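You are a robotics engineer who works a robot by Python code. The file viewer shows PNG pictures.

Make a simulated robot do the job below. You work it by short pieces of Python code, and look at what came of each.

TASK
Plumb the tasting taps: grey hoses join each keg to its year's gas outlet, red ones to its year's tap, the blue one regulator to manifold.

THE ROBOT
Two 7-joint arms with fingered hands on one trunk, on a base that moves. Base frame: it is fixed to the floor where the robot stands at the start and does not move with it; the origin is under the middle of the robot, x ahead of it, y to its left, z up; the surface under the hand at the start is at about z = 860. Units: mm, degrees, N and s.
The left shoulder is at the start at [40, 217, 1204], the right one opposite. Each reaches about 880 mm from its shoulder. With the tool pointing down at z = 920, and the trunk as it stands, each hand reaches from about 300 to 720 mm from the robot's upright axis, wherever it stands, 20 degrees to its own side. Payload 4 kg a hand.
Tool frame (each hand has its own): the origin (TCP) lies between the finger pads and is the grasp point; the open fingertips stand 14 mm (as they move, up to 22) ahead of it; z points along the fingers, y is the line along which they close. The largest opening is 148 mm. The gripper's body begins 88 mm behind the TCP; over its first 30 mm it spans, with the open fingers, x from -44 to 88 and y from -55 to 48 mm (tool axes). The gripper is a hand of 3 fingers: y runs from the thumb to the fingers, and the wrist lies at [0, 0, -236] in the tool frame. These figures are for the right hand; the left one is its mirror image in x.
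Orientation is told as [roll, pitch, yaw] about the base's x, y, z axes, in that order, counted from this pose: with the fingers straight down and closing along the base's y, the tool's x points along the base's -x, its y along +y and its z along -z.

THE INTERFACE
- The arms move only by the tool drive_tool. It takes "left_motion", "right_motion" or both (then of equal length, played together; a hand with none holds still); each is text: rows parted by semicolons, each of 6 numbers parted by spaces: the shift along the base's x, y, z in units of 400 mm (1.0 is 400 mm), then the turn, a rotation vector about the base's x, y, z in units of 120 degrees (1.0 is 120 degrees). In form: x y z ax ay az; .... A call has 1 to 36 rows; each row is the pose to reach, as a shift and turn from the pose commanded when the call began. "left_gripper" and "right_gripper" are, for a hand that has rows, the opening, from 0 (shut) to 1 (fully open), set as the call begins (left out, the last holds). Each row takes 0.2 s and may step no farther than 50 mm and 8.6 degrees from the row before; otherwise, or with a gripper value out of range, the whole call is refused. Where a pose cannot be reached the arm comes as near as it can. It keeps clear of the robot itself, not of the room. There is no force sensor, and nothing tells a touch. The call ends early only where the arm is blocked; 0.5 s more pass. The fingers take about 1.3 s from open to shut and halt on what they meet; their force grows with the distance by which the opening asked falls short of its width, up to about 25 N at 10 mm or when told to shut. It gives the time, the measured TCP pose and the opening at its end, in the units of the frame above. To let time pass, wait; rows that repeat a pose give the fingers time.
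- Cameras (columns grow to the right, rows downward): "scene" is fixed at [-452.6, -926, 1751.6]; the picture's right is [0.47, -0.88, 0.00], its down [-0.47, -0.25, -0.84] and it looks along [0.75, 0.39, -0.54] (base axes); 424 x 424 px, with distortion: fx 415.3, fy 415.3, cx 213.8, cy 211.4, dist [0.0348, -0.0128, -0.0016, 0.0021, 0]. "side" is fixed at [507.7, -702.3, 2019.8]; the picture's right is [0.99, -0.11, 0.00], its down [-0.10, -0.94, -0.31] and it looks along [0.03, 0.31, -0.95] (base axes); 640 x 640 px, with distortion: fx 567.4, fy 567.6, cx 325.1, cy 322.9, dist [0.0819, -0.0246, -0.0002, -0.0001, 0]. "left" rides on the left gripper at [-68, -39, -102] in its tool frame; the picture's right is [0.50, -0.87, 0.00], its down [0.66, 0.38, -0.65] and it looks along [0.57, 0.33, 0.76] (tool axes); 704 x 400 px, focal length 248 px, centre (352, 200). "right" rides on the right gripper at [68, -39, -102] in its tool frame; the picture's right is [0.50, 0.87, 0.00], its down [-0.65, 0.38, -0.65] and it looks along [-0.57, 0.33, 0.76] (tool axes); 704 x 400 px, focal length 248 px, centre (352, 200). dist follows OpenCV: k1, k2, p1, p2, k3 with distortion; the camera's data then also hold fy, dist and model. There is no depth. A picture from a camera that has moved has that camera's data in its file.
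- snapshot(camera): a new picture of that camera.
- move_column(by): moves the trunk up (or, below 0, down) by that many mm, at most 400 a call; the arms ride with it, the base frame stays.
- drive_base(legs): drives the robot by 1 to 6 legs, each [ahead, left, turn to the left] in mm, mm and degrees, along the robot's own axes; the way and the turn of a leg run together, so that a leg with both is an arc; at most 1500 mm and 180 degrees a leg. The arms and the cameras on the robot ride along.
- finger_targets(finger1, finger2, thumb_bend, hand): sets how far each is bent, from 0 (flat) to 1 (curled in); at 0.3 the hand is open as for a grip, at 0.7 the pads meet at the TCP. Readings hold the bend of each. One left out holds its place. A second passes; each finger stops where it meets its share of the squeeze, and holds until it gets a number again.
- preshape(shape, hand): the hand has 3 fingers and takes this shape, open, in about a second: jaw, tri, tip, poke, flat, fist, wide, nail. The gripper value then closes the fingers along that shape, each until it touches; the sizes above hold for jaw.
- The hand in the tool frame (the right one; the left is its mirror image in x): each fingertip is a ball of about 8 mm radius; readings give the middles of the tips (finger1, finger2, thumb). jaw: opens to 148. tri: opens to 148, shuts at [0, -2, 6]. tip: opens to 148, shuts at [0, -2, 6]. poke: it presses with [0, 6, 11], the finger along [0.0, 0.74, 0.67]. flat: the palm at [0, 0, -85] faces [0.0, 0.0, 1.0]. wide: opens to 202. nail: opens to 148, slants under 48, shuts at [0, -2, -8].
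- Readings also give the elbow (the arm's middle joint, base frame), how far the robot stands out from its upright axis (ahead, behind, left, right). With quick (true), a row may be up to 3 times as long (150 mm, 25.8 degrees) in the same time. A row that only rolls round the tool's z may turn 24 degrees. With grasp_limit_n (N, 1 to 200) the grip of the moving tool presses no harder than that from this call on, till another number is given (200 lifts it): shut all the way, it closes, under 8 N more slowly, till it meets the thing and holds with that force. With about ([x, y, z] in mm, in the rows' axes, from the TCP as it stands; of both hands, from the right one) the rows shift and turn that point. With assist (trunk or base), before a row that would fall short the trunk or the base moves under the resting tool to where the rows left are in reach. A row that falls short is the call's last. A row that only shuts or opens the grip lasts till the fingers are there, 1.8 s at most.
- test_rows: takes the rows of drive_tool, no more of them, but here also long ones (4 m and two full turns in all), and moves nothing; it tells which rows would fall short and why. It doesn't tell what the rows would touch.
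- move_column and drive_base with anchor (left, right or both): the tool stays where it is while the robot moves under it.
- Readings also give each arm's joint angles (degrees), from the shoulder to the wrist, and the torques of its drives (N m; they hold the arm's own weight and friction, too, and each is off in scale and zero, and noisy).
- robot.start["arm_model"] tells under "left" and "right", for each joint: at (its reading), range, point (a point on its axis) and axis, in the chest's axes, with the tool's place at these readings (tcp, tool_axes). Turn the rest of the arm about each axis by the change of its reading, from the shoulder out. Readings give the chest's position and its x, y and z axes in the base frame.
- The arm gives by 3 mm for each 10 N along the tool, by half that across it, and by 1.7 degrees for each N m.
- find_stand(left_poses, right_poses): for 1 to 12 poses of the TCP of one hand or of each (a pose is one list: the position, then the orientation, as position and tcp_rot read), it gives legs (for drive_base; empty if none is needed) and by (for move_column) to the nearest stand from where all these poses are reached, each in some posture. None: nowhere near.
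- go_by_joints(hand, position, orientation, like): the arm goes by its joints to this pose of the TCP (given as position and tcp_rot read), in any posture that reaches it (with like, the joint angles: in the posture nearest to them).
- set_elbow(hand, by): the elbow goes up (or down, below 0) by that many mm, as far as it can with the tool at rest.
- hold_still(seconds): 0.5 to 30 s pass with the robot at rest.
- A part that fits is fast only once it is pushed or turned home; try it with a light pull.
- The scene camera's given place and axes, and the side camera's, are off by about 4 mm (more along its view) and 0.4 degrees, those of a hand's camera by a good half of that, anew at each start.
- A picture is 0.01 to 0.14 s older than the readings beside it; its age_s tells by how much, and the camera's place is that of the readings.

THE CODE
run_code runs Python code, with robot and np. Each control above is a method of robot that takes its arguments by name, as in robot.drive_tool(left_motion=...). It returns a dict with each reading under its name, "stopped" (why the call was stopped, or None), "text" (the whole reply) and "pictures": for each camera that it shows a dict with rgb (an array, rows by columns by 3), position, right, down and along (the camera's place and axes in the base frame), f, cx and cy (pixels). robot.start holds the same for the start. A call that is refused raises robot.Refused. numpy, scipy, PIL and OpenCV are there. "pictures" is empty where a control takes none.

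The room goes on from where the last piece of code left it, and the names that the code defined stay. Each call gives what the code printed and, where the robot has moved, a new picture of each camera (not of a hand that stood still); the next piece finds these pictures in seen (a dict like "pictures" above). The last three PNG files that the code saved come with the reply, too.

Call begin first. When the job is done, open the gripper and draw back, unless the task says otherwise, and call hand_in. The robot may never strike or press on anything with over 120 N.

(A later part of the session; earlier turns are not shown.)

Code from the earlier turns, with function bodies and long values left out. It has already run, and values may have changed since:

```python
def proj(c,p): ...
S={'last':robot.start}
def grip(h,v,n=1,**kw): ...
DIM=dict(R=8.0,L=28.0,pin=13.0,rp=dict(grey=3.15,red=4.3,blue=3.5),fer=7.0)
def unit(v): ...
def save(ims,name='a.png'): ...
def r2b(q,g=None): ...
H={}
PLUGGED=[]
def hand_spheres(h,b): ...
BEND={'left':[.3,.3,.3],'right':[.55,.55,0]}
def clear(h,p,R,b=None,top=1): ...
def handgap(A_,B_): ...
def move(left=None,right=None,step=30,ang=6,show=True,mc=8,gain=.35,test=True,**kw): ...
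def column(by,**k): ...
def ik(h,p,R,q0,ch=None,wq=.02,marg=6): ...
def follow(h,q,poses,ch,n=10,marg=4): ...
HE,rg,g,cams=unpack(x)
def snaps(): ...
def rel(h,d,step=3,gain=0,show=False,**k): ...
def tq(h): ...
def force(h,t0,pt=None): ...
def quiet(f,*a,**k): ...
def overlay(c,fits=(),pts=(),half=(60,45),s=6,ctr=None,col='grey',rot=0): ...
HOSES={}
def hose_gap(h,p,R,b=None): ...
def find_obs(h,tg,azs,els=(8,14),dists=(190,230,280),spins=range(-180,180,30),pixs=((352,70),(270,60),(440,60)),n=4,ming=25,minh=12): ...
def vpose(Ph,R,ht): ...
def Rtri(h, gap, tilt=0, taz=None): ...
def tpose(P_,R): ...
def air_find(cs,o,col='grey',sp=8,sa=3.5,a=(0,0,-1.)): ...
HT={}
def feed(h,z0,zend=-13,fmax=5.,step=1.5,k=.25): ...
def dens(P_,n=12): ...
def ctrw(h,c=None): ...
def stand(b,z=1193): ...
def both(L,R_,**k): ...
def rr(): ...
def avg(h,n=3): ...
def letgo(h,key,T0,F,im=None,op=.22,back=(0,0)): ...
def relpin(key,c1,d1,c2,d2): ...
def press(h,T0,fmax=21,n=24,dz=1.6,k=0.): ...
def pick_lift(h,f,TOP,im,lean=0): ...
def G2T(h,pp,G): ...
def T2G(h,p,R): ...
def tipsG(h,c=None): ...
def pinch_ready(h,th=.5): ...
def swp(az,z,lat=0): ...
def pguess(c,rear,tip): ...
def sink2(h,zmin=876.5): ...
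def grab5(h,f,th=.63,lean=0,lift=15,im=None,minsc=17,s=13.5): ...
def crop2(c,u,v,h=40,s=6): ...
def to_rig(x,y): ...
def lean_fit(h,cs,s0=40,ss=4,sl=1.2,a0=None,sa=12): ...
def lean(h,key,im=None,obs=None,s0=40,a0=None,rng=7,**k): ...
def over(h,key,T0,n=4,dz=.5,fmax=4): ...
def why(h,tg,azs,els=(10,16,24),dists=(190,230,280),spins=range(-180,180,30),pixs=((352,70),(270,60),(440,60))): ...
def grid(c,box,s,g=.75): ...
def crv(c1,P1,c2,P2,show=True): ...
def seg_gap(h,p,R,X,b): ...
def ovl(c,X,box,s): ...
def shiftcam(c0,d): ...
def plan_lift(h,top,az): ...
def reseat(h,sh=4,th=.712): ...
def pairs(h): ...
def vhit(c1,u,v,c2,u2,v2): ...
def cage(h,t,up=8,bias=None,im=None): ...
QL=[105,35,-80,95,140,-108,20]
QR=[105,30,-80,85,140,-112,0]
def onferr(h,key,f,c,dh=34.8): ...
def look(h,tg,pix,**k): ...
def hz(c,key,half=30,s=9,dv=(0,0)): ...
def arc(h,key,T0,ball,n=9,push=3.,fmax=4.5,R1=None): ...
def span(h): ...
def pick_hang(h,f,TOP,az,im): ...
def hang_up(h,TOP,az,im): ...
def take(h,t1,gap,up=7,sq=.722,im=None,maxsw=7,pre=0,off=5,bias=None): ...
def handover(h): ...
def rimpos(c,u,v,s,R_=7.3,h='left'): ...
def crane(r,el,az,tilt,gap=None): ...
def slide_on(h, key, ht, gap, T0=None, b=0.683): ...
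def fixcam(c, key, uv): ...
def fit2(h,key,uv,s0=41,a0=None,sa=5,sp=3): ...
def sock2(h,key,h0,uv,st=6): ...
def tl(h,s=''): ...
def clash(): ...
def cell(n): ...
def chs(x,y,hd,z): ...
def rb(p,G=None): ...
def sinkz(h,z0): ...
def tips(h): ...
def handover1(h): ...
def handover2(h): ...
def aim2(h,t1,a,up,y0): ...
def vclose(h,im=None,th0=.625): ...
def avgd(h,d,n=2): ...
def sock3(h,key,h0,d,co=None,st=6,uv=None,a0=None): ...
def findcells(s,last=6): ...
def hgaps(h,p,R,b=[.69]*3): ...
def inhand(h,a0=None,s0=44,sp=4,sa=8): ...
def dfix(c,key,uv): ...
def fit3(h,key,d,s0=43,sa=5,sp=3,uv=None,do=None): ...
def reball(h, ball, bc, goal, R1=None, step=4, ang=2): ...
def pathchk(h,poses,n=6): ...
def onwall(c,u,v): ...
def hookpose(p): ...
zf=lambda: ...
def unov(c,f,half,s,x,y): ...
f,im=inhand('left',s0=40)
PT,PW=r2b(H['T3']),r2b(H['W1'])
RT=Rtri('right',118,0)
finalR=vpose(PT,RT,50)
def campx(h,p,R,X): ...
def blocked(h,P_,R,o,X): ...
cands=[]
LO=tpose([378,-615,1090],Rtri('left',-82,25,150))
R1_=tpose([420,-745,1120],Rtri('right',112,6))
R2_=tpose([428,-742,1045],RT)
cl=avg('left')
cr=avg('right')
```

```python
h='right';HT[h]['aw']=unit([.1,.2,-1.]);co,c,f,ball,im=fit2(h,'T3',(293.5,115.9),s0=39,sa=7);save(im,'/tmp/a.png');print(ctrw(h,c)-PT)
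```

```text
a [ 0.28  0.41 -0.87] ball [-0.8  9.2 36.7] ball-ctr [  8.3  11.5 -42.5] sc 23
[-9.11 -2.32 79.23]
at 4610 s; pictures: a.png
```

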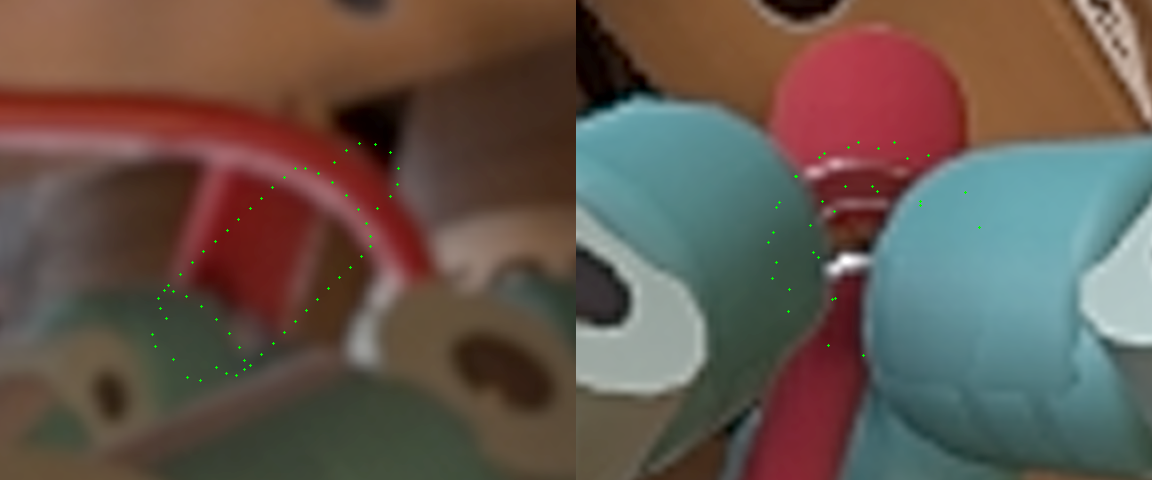

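```python
b=relpin('T3',cl,np.array([287-293.5,131.5-115.9]),cr,np.array([353.8-344.5,140.5-126.3]))
bc=b-(ctrw(h,cr)-PT);print(bc,unit(bc))
f=air_find([cr],PT+b-unit(bc)*8.7,'red',sp=1.5,sa=4,a=unit(bc));print(f['a'],f['o']+f['a']*8.7-PT,f['sc'])
save([overlay(cl,[f],pts=[PT],half=(36,30),s=8,col='red'),overlay(cr,[f],pts=[PT],half=(36,30),s=8,col='red')],'/tmp/a.png')
```

```text
ball [-7.2  1.4 29.6] [0.4 0.4]
[  1.93   3.67 -49.61] [ 0.04  0.07 -1.  ]
[ 0.17  0.03 -0.98] [-6.28  0.1  28.42] 22.646506694620378
at 4610 s; pictures: a.png
```

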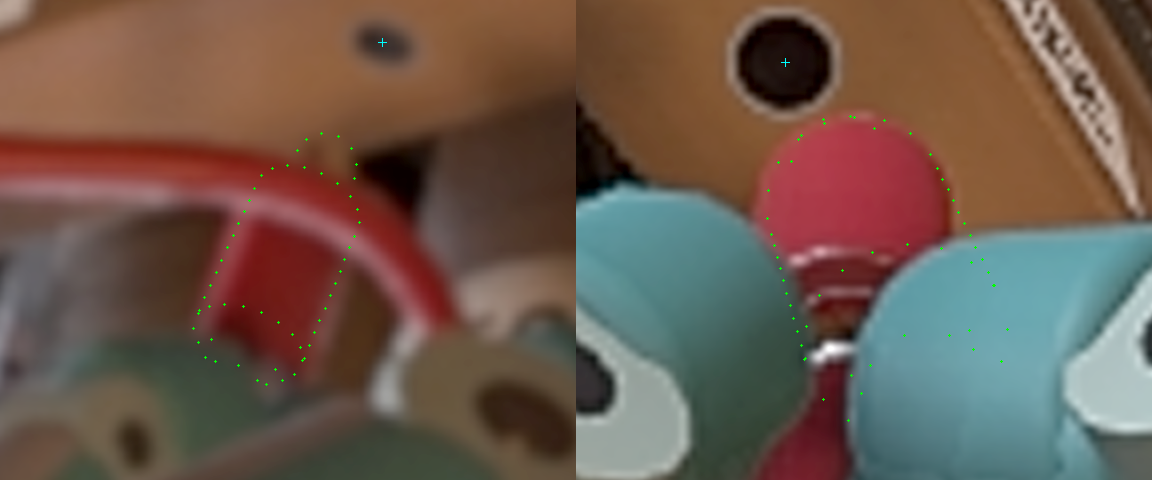

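```python
RT=Rtri('right',120,5,60);print(clear(h,*vpose(PT,RT,33),b=[.69]*3));T00=tq(h)
reball(h,np.array([-6.9,1.1,29.3]),np.array([2.2,3.4,-49.8]),[0,0,11],RT);print(force(h,T00).round(1),pairs(h))
cl=avg('left');cr=avg('right');print(cl['d'],cl.get('nh'),cr['d'],cr.get('nh'),ctrw(h,cr)-PT)
save([hz(cl,'T3',half=26,s=11,dv=(-3,10)),hz(cr,'T3',half=26,s=11,dv=(0,12))],'/tmp/a.png')
```

```text
(16.1, 'keg', 'f2_1')
[ 0.6  0.7 -1. ] [13.3, 18.4, 17.1]
no holes
[0. 0. 0.] None [-1.93  0.79 -0.09] 1 [ 1.15  2.49 62.05]
  hole px [290.8 112. ]
  hole px [353.3 131.2]
at 4612 s; pictures: scene, right, side, a.png
```

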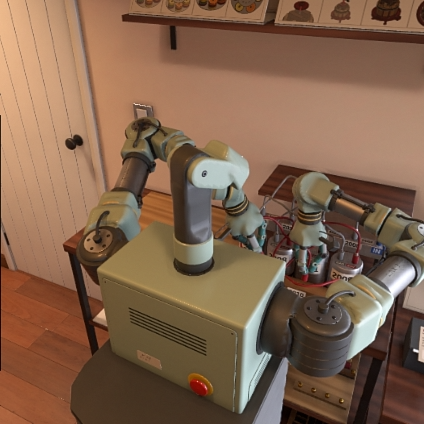

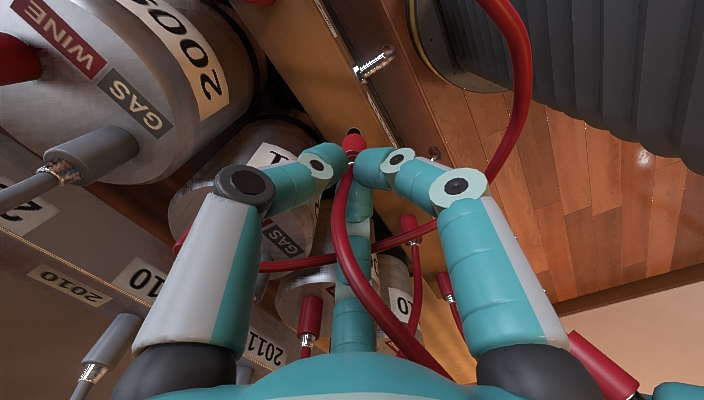

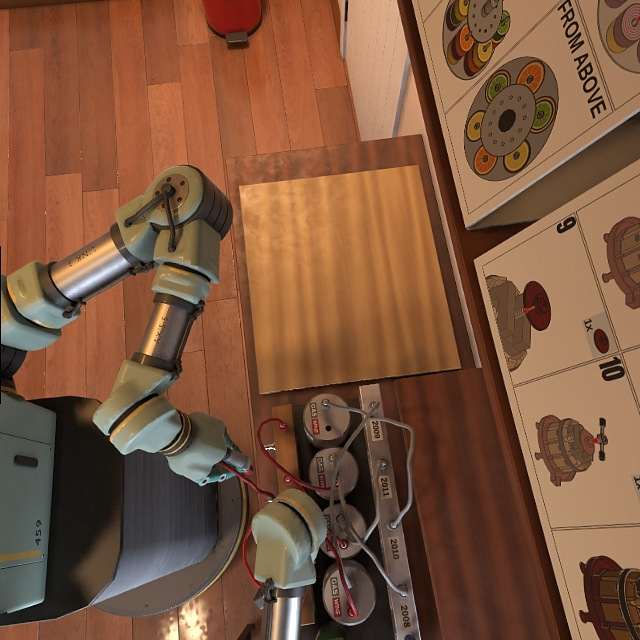

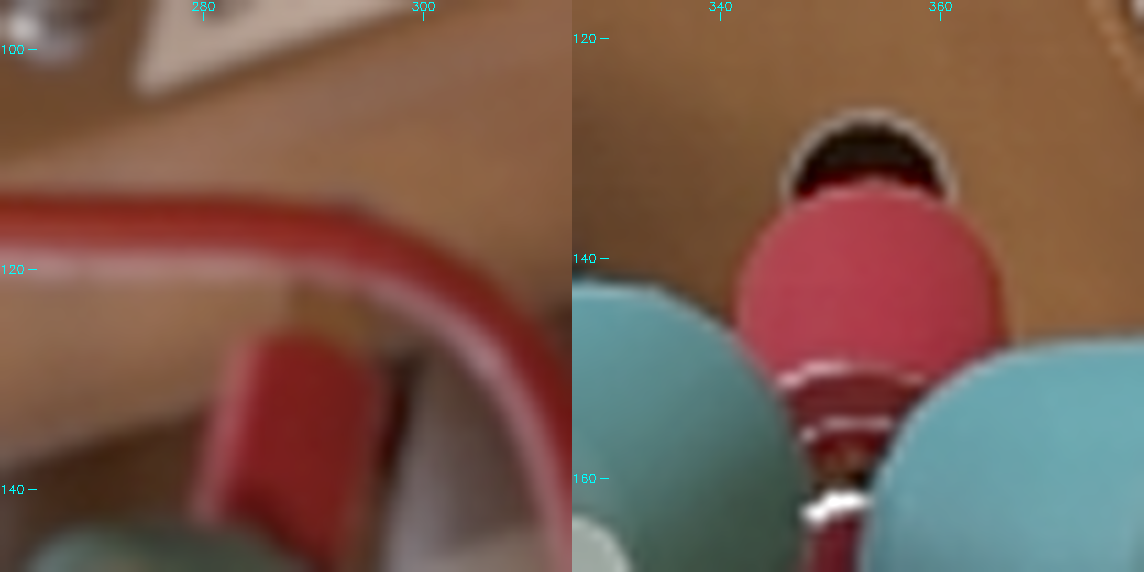

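```python
dO=np.array([-3.46,-.94,-2.22]);cl=avgd('left',dO,3);print(proj(cl,PT))
b=relpin('T3',cl,np.array([291.5-293.5,123.3-115.9]),cr,np.array([354-353.5,140.5-133.4]))
print(proj(cr,PT),b-(ctrw(h,cr)-PT))
```

```text
[292.78 115.14]
ball [-0.5  0.2 12.4] [0.5 0.5]
[353.31 131.15] [ -1.61  -2.24 -49.65]
at 4612 s; pictures: none, as the robot has not moved
```

```python
dR=np.array([-2.94,-.55,-.96])
quiet(rel,h,[.5,-.2,-6],step=2)
cl=avgd('left',dO,3);cr=avgd('right',dR,3)
save([hz(cl,'T3',half=22,s=13,dv=(-3,8)),hz(cr,'T3',half=22,s=13,dv=(0,10))],'/tmp/a.png')
```

```text
hole px [292.8 115.1]
  hole px [354.9 138.7]
at 4613 s; pictures: scene, right, side, a.png
```

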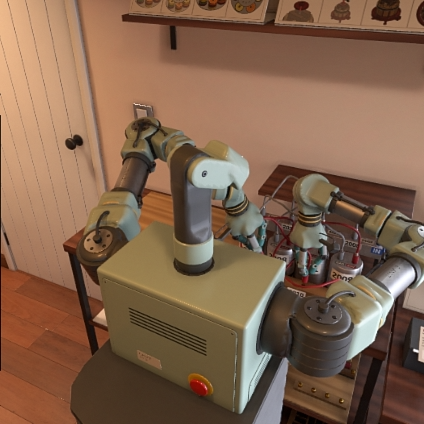

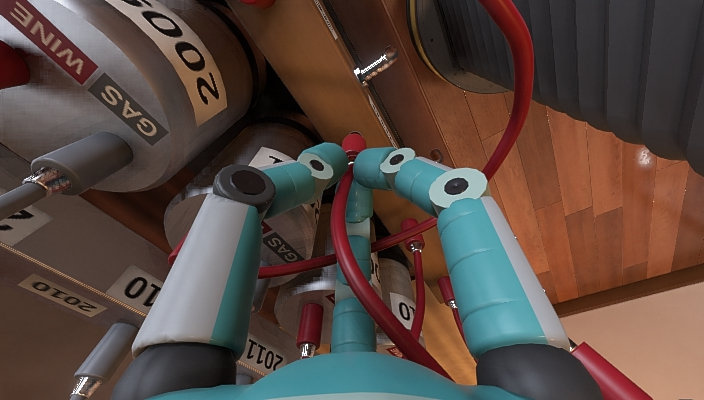

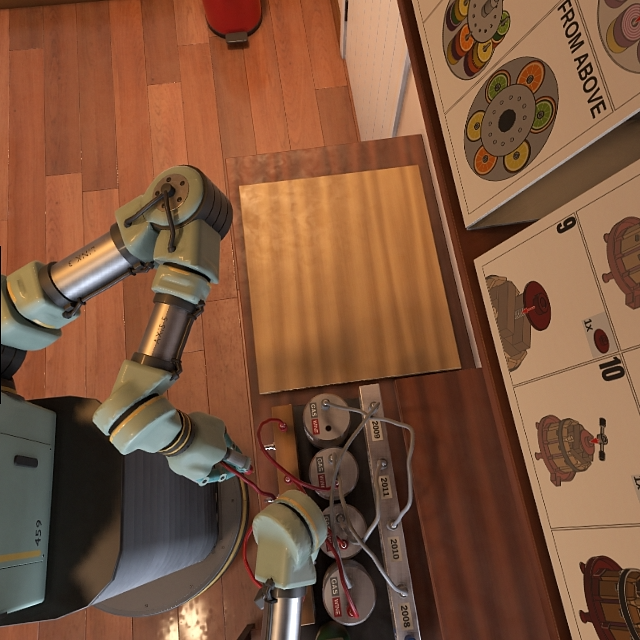

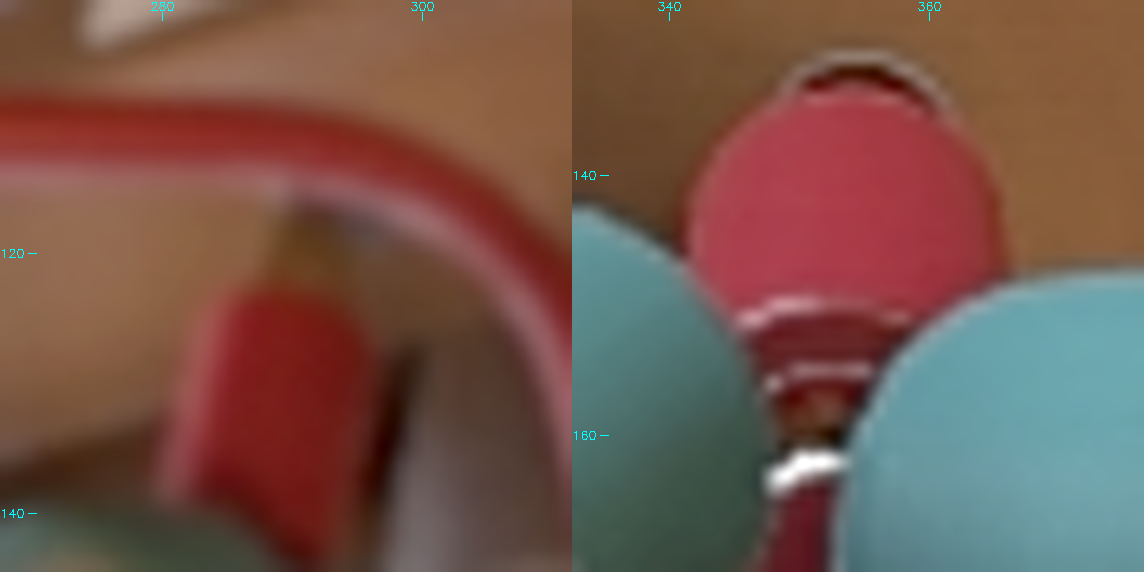

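```python
b=relpin('T3',cl,np.array([291.7-293.5,119.8-115.9]),cr,np.array([354-354.6,140.5-137.9]))
quiet(rel,h,[-b[0],-b[1],0],step=2);HT[h]['ot']=np.array([0,0,48.])
z,F,T0=feed(h,b[2]-4.3,zend=-8.5,fmax=2.8,k=0)
c,f,top,ctr,im=sock3(h,'T3',7,dR,co=dO,uv=(293.5,115.9),st=4);save(im,'/tmp/a.png')
```

```text
ball [-0.2 -1.   6.3] [0.3 0.3]
[(np.float64(0.5), [0.1, 0.1, -0.7]), (np.float64(-1.0), [0.1, 0.2, -0.7]), (np.float64(-2.5), [-0.2, 0.6, -1.3]), (np.float64(-4.0), [0.4, 0.4, 0.7]), (np.float64(-5.5), [0.2, 0.1, 2.1]), (np.float64(-7.0), [-0.0, -0.2, 3.8])]
   T3 gap 10.2 a [ 0.12  0.02 -0.99] sc 24 top [-4.4 -1.4 43.5] grip [ 2.  -2.5 48.9] [13.1, 18.2, 17.1]
at 4617 s; pictures: scene, right, side, a.png
```

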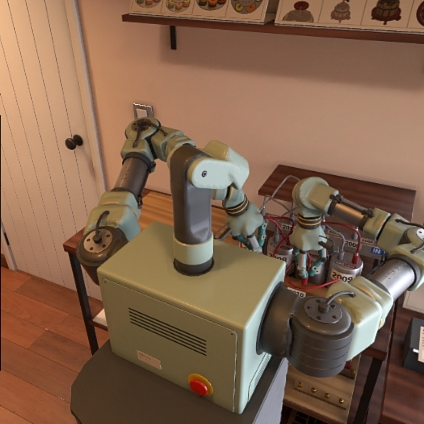

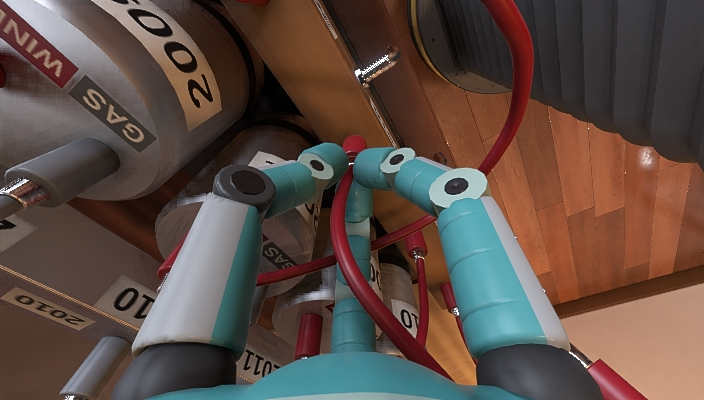

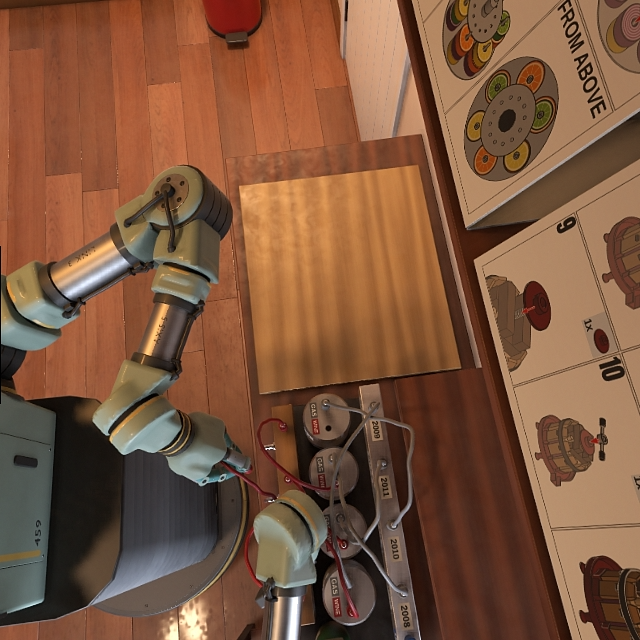

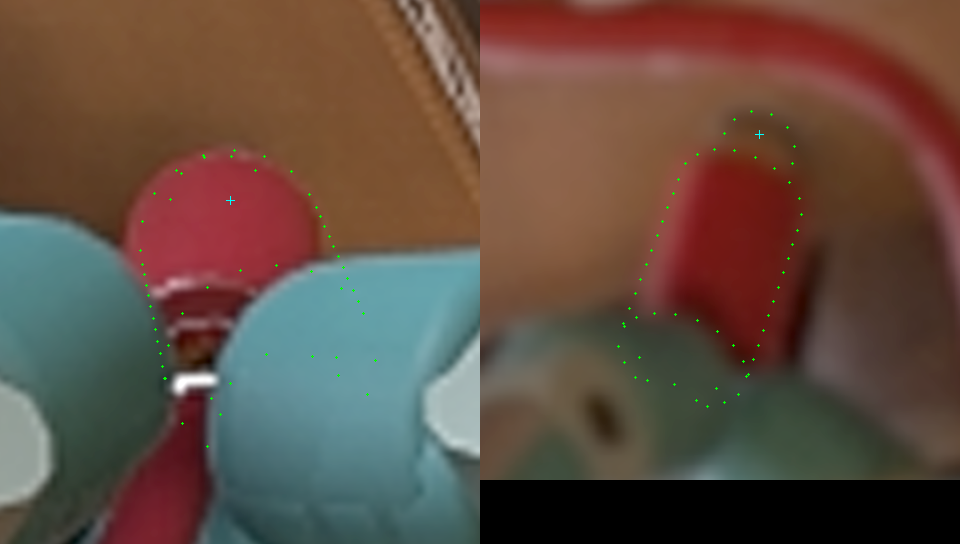

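```python
quiet(rel,h,[-1.5,2,0],step=2);print(force(h,T0).round(1))
F=press(h,T0,fmax=7.5,dz=1.2,k=.15,n=10)
c,f,top,ctr,im=sock3(h,'T3',5,dR,co=dO,uv=(293.5,115.9),st=3);save(im,'/tmp/a.png')
```

```text
[0.9 0.7 1.9]
  press [4.4, 3.5, 3.9, 6.0, 7.7] lat [ 0.2 -0. ]
   T3 gap 3.5 a [-0.17  0.06 -0.98] sc 22 top [ 6.1 -1.9 36.6] grip [-0.8  1.5 44.1] [13.8, 18.0, 16.1]
at 4621 s; pictures: scene, right, side, a.png
```

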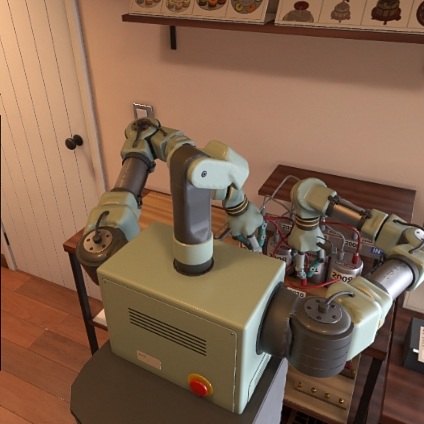

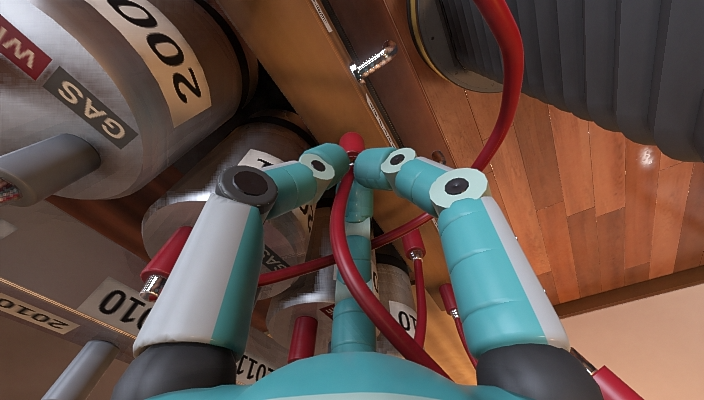

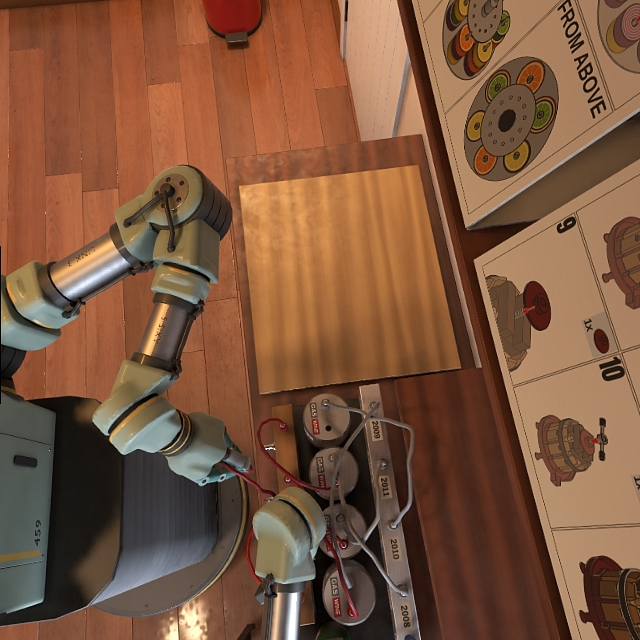

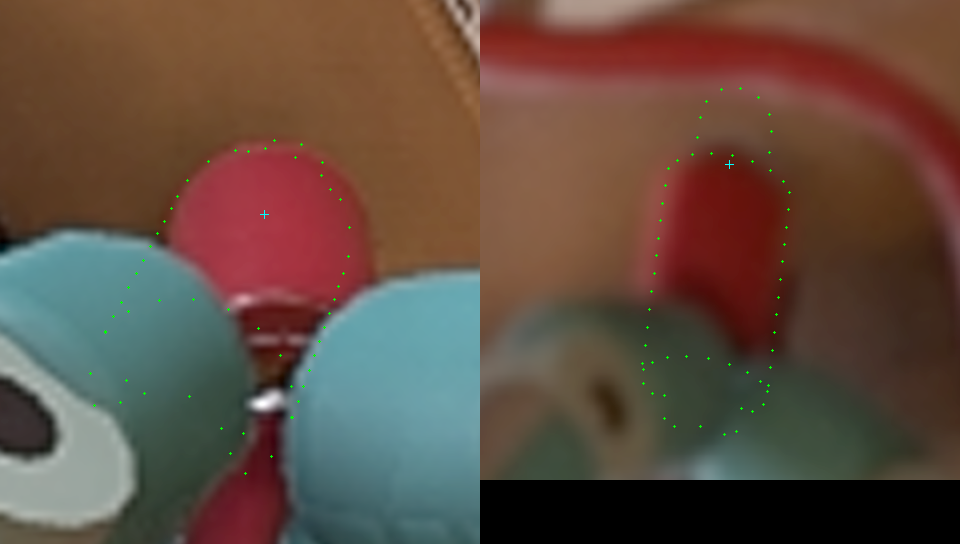

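```python
quiet(rel,h,[.3,-.7,0],step=2)
F=press(h,T0,fmax=15,dz=1.2,k=.15,n=12)
c,f,top,ctr,im=sock3(h,'T3',2,dR,co=dO,uv=(293.5,115.9),st=2);save(im,'/tmp/a.png')
```

```text
press [5.6, 7.4, 7.8, 9.9, 10.5, 11.0, 8.7, 9.4, 11.2, 14.6, 14.2, 16.3] lat [ 0.8 -1.4]
   T3 gap -1.2 a [ 0.07 -0.06 -1.  ] sc 20 top [-2.5  2.5 32.4] grip [ 2.2  1.9 35.4] [11.1, 16.2, 16.0]
at 4629 s; pictures: scene, right, side, a.png
```

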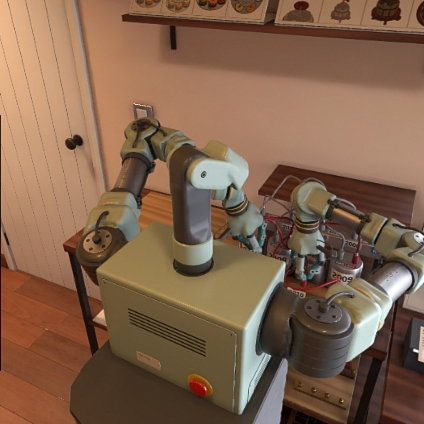

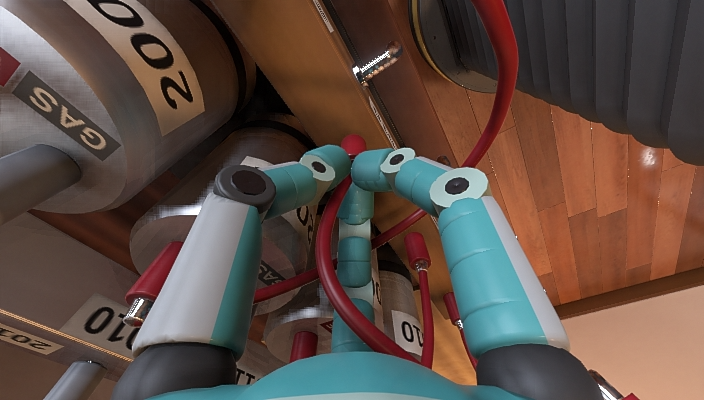

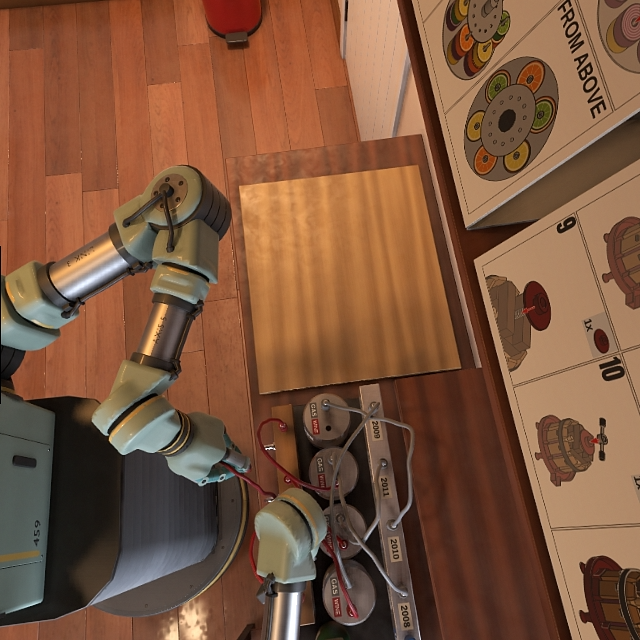

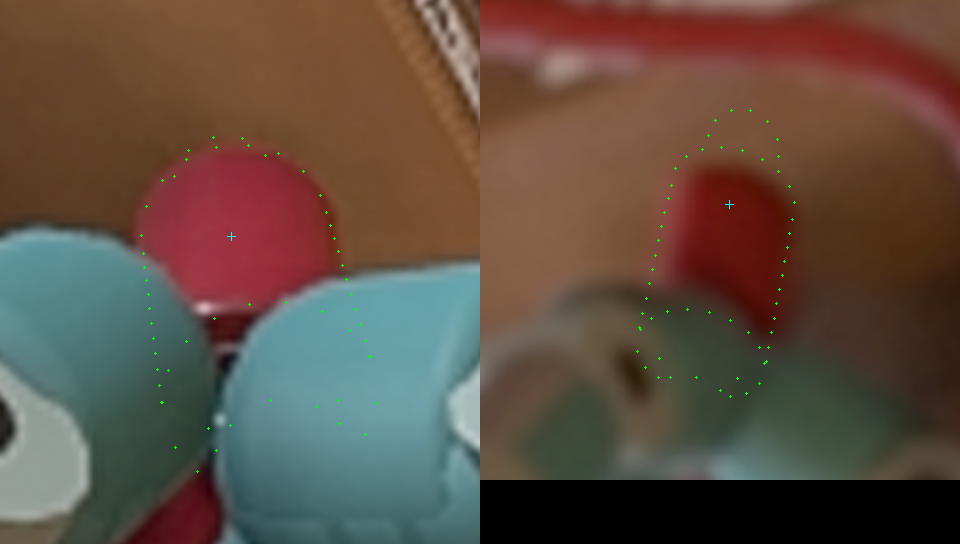

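```python
F=press(h,T0,fmax=24,dz=1.3,k=.15,n=10);print(ctrw(h)+dR-PT)
letgo(h,'T3',T0,F,None,op=.17)
c,f,top,ctr,im=sock3(h,'T3',1,dR,co=dO,uv=(293.5,115.9),st=2);save(im,'/tmp/a.png');print(pairs('left'))
```

```text
press [17.8, 27.2] lat [-0.2  0.2]
[ 0.63  4.8  35.19]
  pull [4.0, 3.1, 0.5, -1.0, -3.1]
no holes
   T3 gap 6.6 x [ 0.76 -0.46  6.59 -3.8   1.08] sc 35.6 holes None [0. 0. 0.]
   T3 gap -1.1 a [-0.03 -0.03 -1.  ] sc 30 top [ 1.5  1.1 32.6] grip [ 0.   4.4 49. ] [36.4, 34.9, 35.7]
[13.7, 18.6, 17.2]
at 4639 s; pictures: scene, right, side, a.png
```

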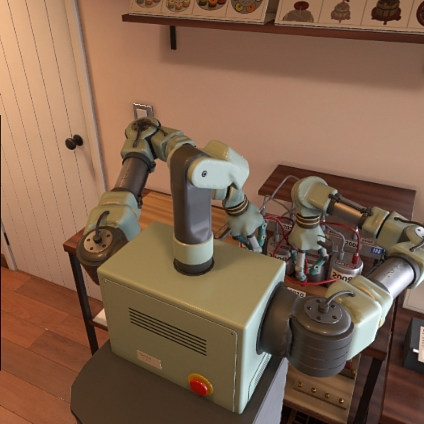

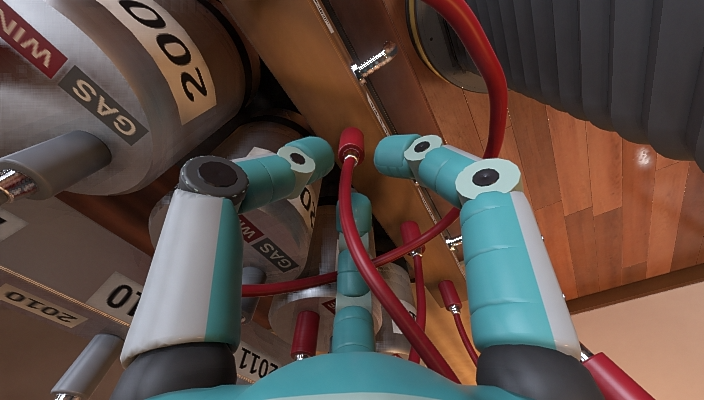

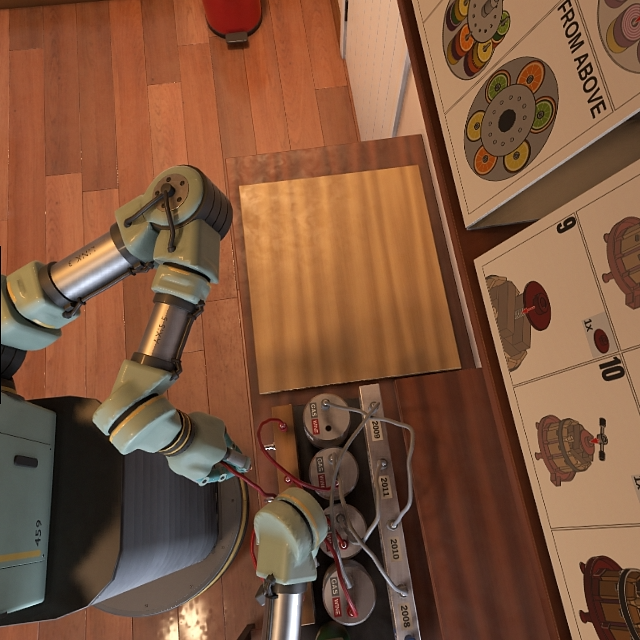

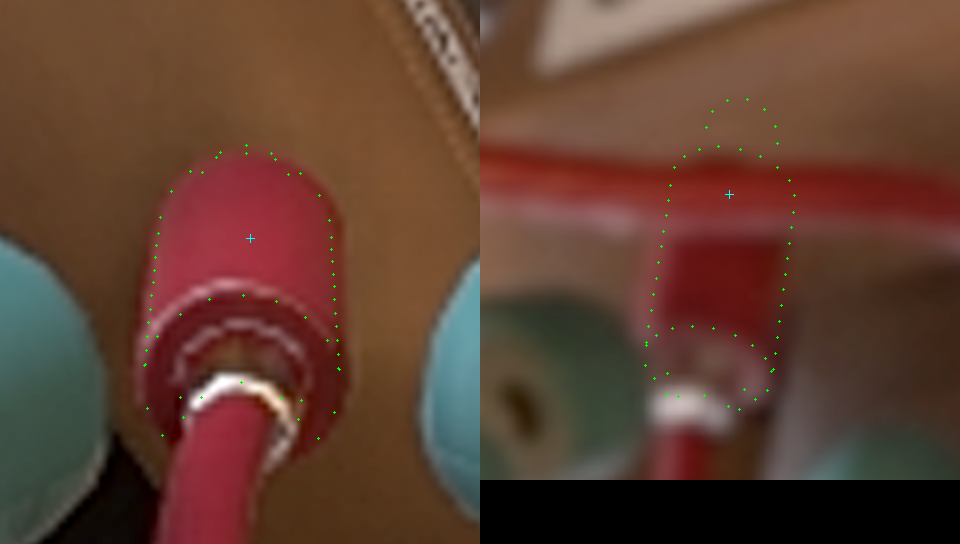

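```python
PLUGGED.append('T3') if isinstance(PLUGGED,list) else PLUGGED.add('T3')
quiet(rel,h,[0,-2,18],step=5,gain=.5);grip(h,.27);BEND[h]=[.7-.385*.27]*3;T00=tq(h)
for d in ([-2,-6,30],[-3,-12,35],[-5,-20,40]):
    quiet(rel,h,d,step=7,gain=.5);print(force(h,T00).round(1),pairs('left'))
print(ctrw(h))
```

```text
[-0.2  1.   0.2] [13.7, 18.6, 17.2]
[-0.5  0.5  0.4] [13.7, 18.6, 17.2]
[-0.4  0.5  0.9] [13.7, 18.6, 17.2]
[ 441.22 -770.44 1115.32]
at 4646 s; pictures: scene, right, side
```

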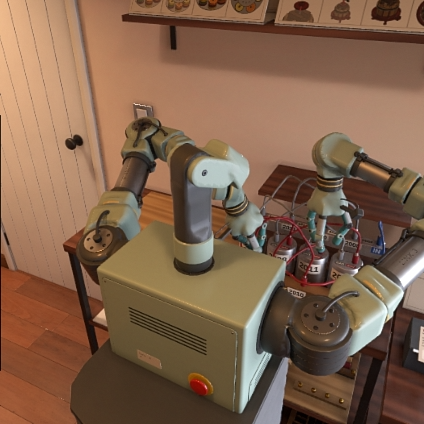

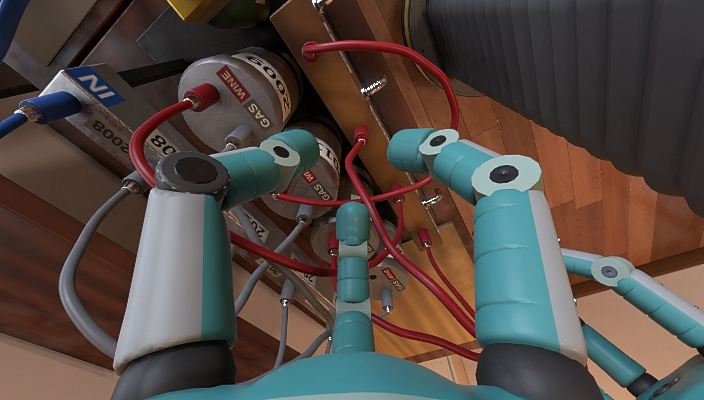

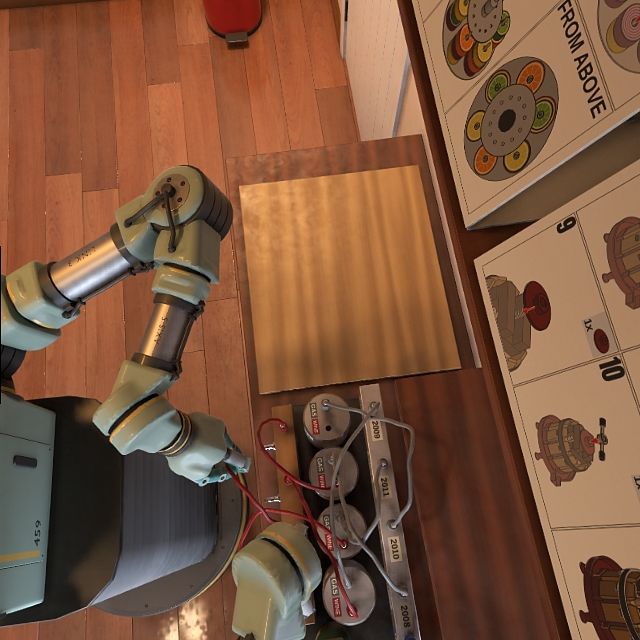

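```python
quiet(rel,h,[-25,-30,40],step=10,gain=.5)
W=[tpose([378,-600,1150],Rtri('left',-92,22,125)),tpose([400,-582,1188],Rtri('left',-105,18,100)),tpose([460,-565,1180],Rtri('left',-120,14,75)),tpose([495,-565,1130],Rtri('left',-132,10,70))]
pathchk('left',W,n=4)
for w in W[:2]: move(left=w,step=7,ang=2.5,show=False);print(pairs('left'))
```

```text
clear [133, 144, 154, 163] hose [13, 14, 20, 27] hands [122, 122, 124, 126]
  clear [166, 169, 173, 178] hose [30, 35, 42, 51] hands [127, 129, 132, 135]
  clear [168, 158, 149, 140] hose [49, 49, 52, 58] hands [135, 136, 139, 143]
  clear [126, 112, 98, 85] hose [55, 53, 52, 40] hands [140, 139, 140, 141]
   (array([  97.85,   24.33,  -75.31,   88.21,  148.21, -125.68,  -20.06]), np.float64(0.0061390235497143395))
  OFF left [-3.51  0.16  1.04] 0.2
[14.6, 19.7, 20.2]
[14.6, 19.7, 20.2]
at 4651 s; pictures: scene, right, left, side
```

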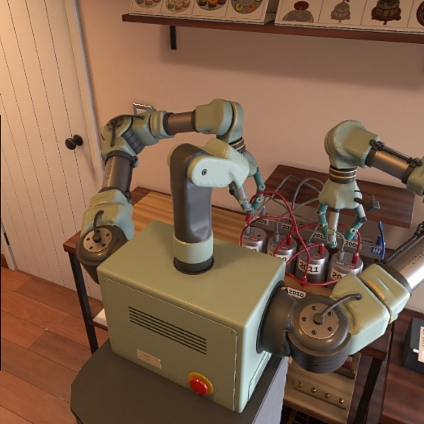

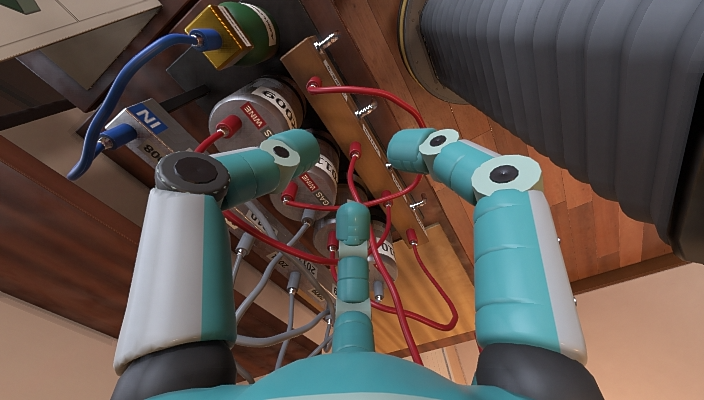

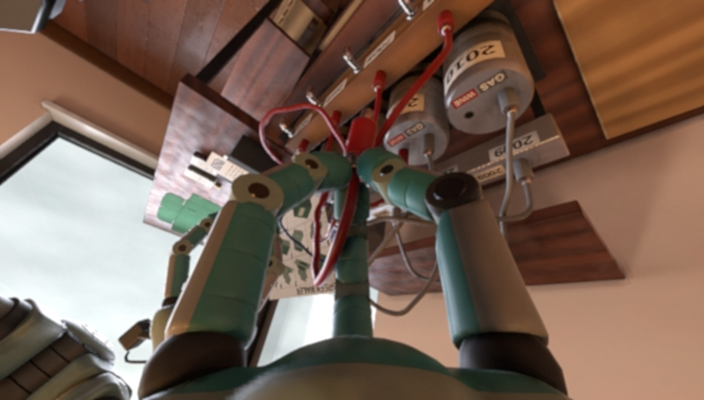

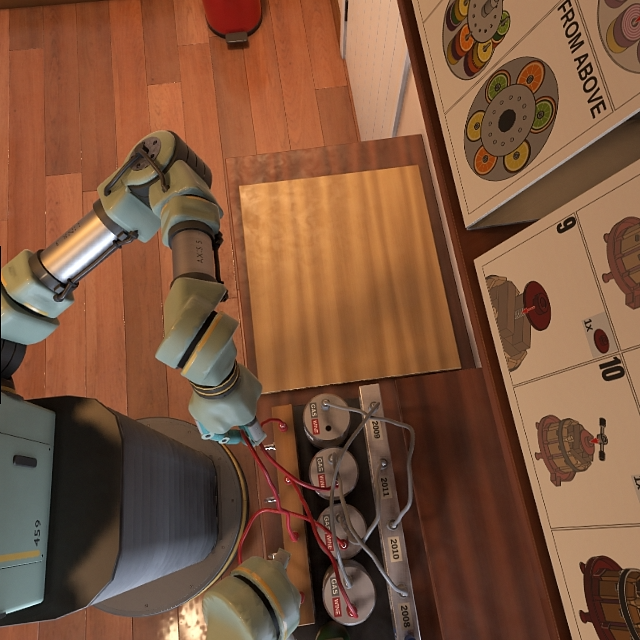

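```python
for w in W[2:]: move(left=w,step=6,ang=2.5,show=False);print(pairs('left'))
RW=Rtri('left',-138,8,70)
move(left=tpose(PW+[-14,-3,85],RW),step=5,ang=2,show=False);print(pairs('left'))
s_=snaps();cl=avg('left');print(cl['d'],cl.get('nh'));save([hz(cl,'W1',half=40,s=7,dv=(0,10)),grid(s_,(380,570,230,400),3)],'/tmp/a.png')
```

```text
[14.6, 19.7, 20.2]
[14.7, 19.7, 19.1]
[14.7, 19.7, 19.1]
[-4.23  1.75 -1.53] 1
  hole px [382.3 106.9]
at 4659 s; pictures: scene, left, side, a.png
```

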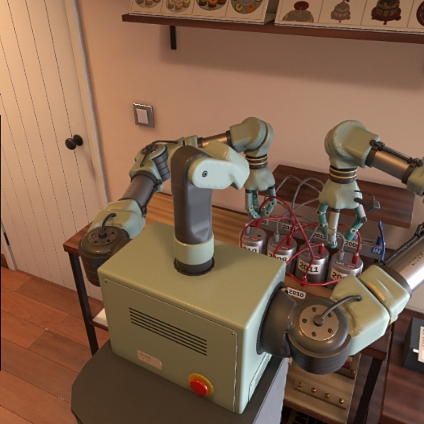

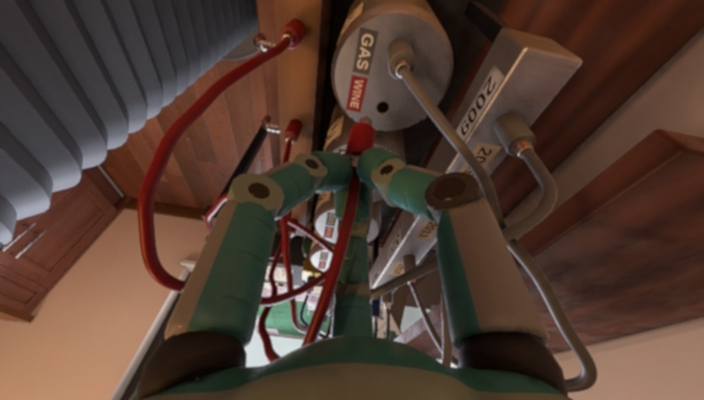

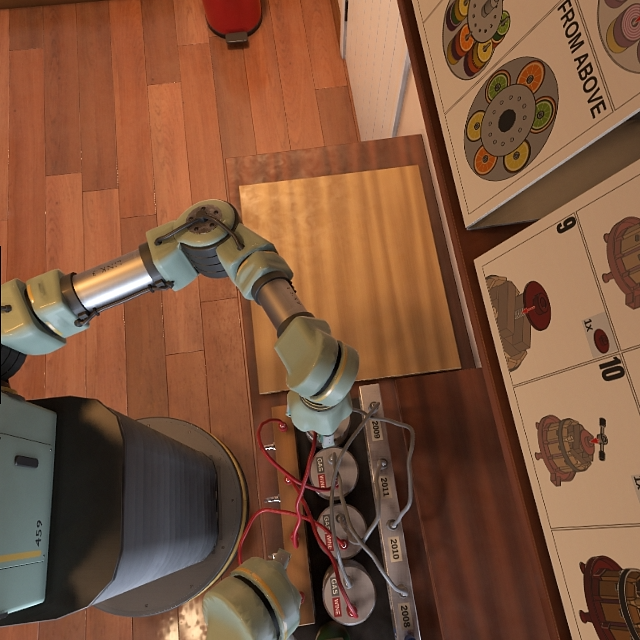

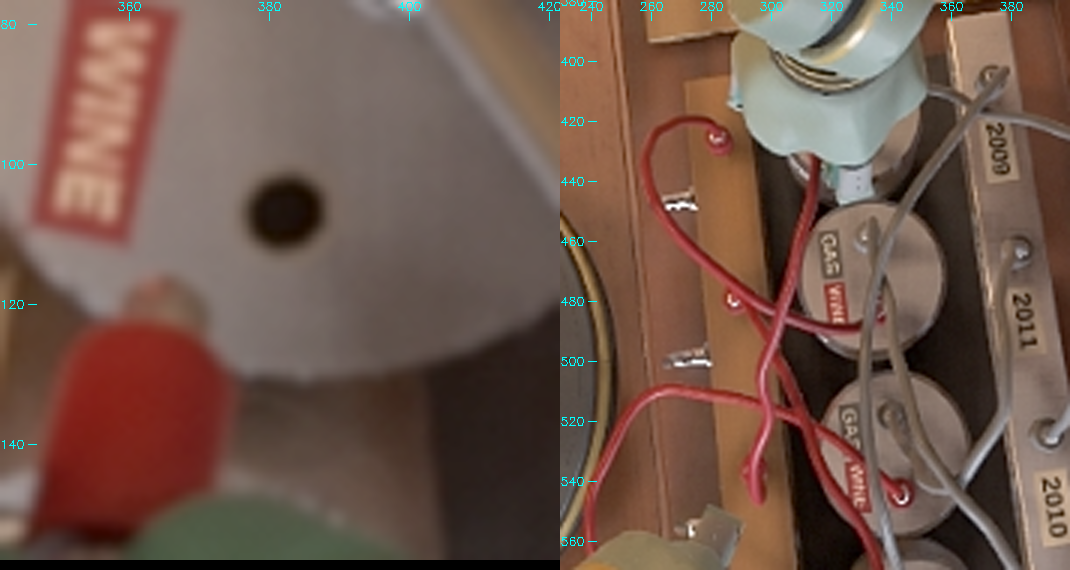

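```python
HOSES['R1']=dens([PT+[0,0,34],[447,-742,1020],[452,-715,1090],[465,-665,1145],[485,-610,1160],[500,-580,1140]])
res=find_obs('right',PW+[0,0,10],azs=(-5,10,25,40,55),els=(12,22,32),dists=(230,280),n=8,minh=14)
for x in res:
    cp_=x[6]+x[7]@HE['right'][0];d=unit(cp_-PW);Xs=np.vstack([v for v in HOSES.values()])-PW;t=np.clip(Xs@d,20,300);print(x[1:6],cp_.round(),x[7][:,2].round(2),'los',np.linalg.norm(Xs-t[:,None]*d,axis=1).min().round())
```

```text
(-5, 32, 230, 120, (270, 60)) [ 421.17 -489.46 1073.15] [ 106.  -17.  -97.  100.  117. -126.   37.] hose 21
(25, 22, 230, 90, (270, 60)) [ 386.65 -571.06 1025.24] [  95.   -7. -108.  136.  103. -150.   26.] hose 20
(25, 12, 230, 90, (270, 60)) [ 387.27 -570.78 1002.99] [  98.  -15. -124.  136.   99. -155.   47.] hose 39
(-5, 32, 230, 120, (270, 60)) [ 329. -545. 1140.] [ 0.62 -0.14 -0.77] los 6.0
(25, 22, 230, 90, (270, 60)) [ 330. -653. 1104.] [ 0.81  0.12 -0.57] los 47.0
(25, 12, 230, 90, (270, 60)) [ 319. -658. 1066.] [ 0.89  0.16 -0.43] los 42.0
at 4659 s; pictures: none, as the robot has not moved
```

```python
grip('right',.5);BEND['right']=[.51]*3
finalL=vpose(PW,RW,45);XS=np.vstack(list(HOSES.values()))
def blocked2(h,P_,R,o,X,b):
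    sp,nm=hand_spheres(h,b);ws=sp[:-2,:3]@R.T+P_;d=o-X;L=np.linalg.norm(d);d/=L;t=np.clip((ws-X)@d,0,L)
    return float((np.linalg.norm(X+t[:,None]*d-ws,axis=1)-sp[:-2,3]).min())
cands=[]
for x in (340,360,380):
  for y in (-600,-625,-650,-675):
    for z in (1040,1070,1100,1130):
      for g in (60,75,90,105):
        for tl_,tz in ((20,230),(35,230),(35,200),(45,215)):
            p,R=tpose([x,y,z],Rtri('right',g,tl_,tz));o=p+R@HE['right'][0]
            u,v,D=campx('right',p,R,PW)
            if v<30 or not 100<u<600: continue
            bl=min(blocked2('right',p,R,o,PW+[0,0,dz],[.51]*3) for dz in (0,15,30));br=min(blocked2('left',*finalL,o,PW+[0,0,dz],[.7]*3) for dz in (0,15))
            if bl<4 or br<2: continue
            hg=hose_gap('right',p,R)
            if hg<15 or handgap(finalL,(p,R))<25: continue
            los=[]
            for dz in (0,20):
                d=unit(o-PW-[0,0,dz]);Xs=XS-PW-[0,0,dz];t=np.clip(Xs@d,20,300);los.append(np.linalg.norm(Xs-t[:,None]*d,axis=1).min())
            if min(los)<12: continue
            cands.append((round(D),x,y,z,g,tl_,tz,round(u),round(v),round(bl),round(br),round(hg),round(min(los)),round(np.degrees(np.arcsin((o-PW)[2]/D)))))
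cands.sort(key=lambda t:t[0]);print(len(cands));n=0
for c_ in cands[:60]:
    tg=tpose(c_[1:4],Rtri('right',*c_[4:7]));q,e=follow('right',S['last']['right_joint angles'],[tg],None,n=5)
    if e<.5: print(c_,np.round(q));n+=1
    if n>14: break
```

```text
421
(282, 380, -625, 1040, 60, 20, 230, 395, 233, 10, 18, 18, 49, 24) [ 97.  22. -88. 129. 109. -95.  77.]
(291, 380, -650, 1040, 60, 20, 230, 416, 228, 11, 19, 17, 46, 23) [ 96.  26. -87. 132. 110. -95.  76.]
(300, 360, -625, 1040, 60, 20, 230, 392, 241, 8, 19, 28, 49, 23) [ 98.  21. -88. 133. 109. -95.  82.]
(302, 340, -600, 1040, 105, 20, 230, 260, 235, 5, 19, 25, 45, 21) [  92.   15.  -82.  133.  112. -106.   47.]
(304, 380, -650, 1070, 60, 20, 230, 406, 207, 14, 17, 18, 47, 28) [101.  27. -86. 130. 115. -94.  74.]
(305, 360, -600, 1070, 105, 35, 200, 301, 163, 7, 19, 17, 48, 21) [ 103.    8.  -90.  140.  107. -117.   67.]
(308, 340, -600, 1040, 90, 20, 230, 297, 247, 9, 19, 17, 50, 20) [  95.   15.  -84.  133.  111. -102.   61.]
(308, 360, -650, 1040, 60, 20, 230, 412, 237, 10, 19, 30, 47, 22) [ 97.  26. -87. 135. 110. -95.  80.]
(311, 360, -650, 1040, 75, 20, 230, 377, 244, 6, 19, 21, 41, 21) [ 95.  26. -85. 135. 111. -99.  66.]
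(312, 340, -625, 1040, 105, 20, 230, 280, 240, 9, 20, 28, 38, 20) [  92.   19.  -81.  136.  113. -106.   46.]
(314, 340, -600, 1070, 105, 20, 230, 264, 211, 8, 18, 24, 48, 26) [  97.   15.  -80.  132.  117. -104.   46.]
(316, 380, -600, 1130, 105, 35, 200, 324, 115, 11, 16, 22, 35, 33) [ 109.   11.  -83.  134.  114. -113.   56.]
(317, 340, -625, 1040, 60, 20, 230, 390, 249, 7, 19, 39, 47, 21) [ 99.  20. -89. 136. 109. -95.  87.]
(317, 340, -625, 1040, 90, 20, 230, 317, 249, 8, 20, 26, 44, 20) [  94.   20.  -84.  136.  112. -102.   59.]
(317, 360, -600, 1100, 105, 35, 200, 309, 141, 6, 18, 17, 49, 26) [ 107.    9.  -87.  139.  111. -114.   64.]
at 4659 s; pictures: scene, right, side
```

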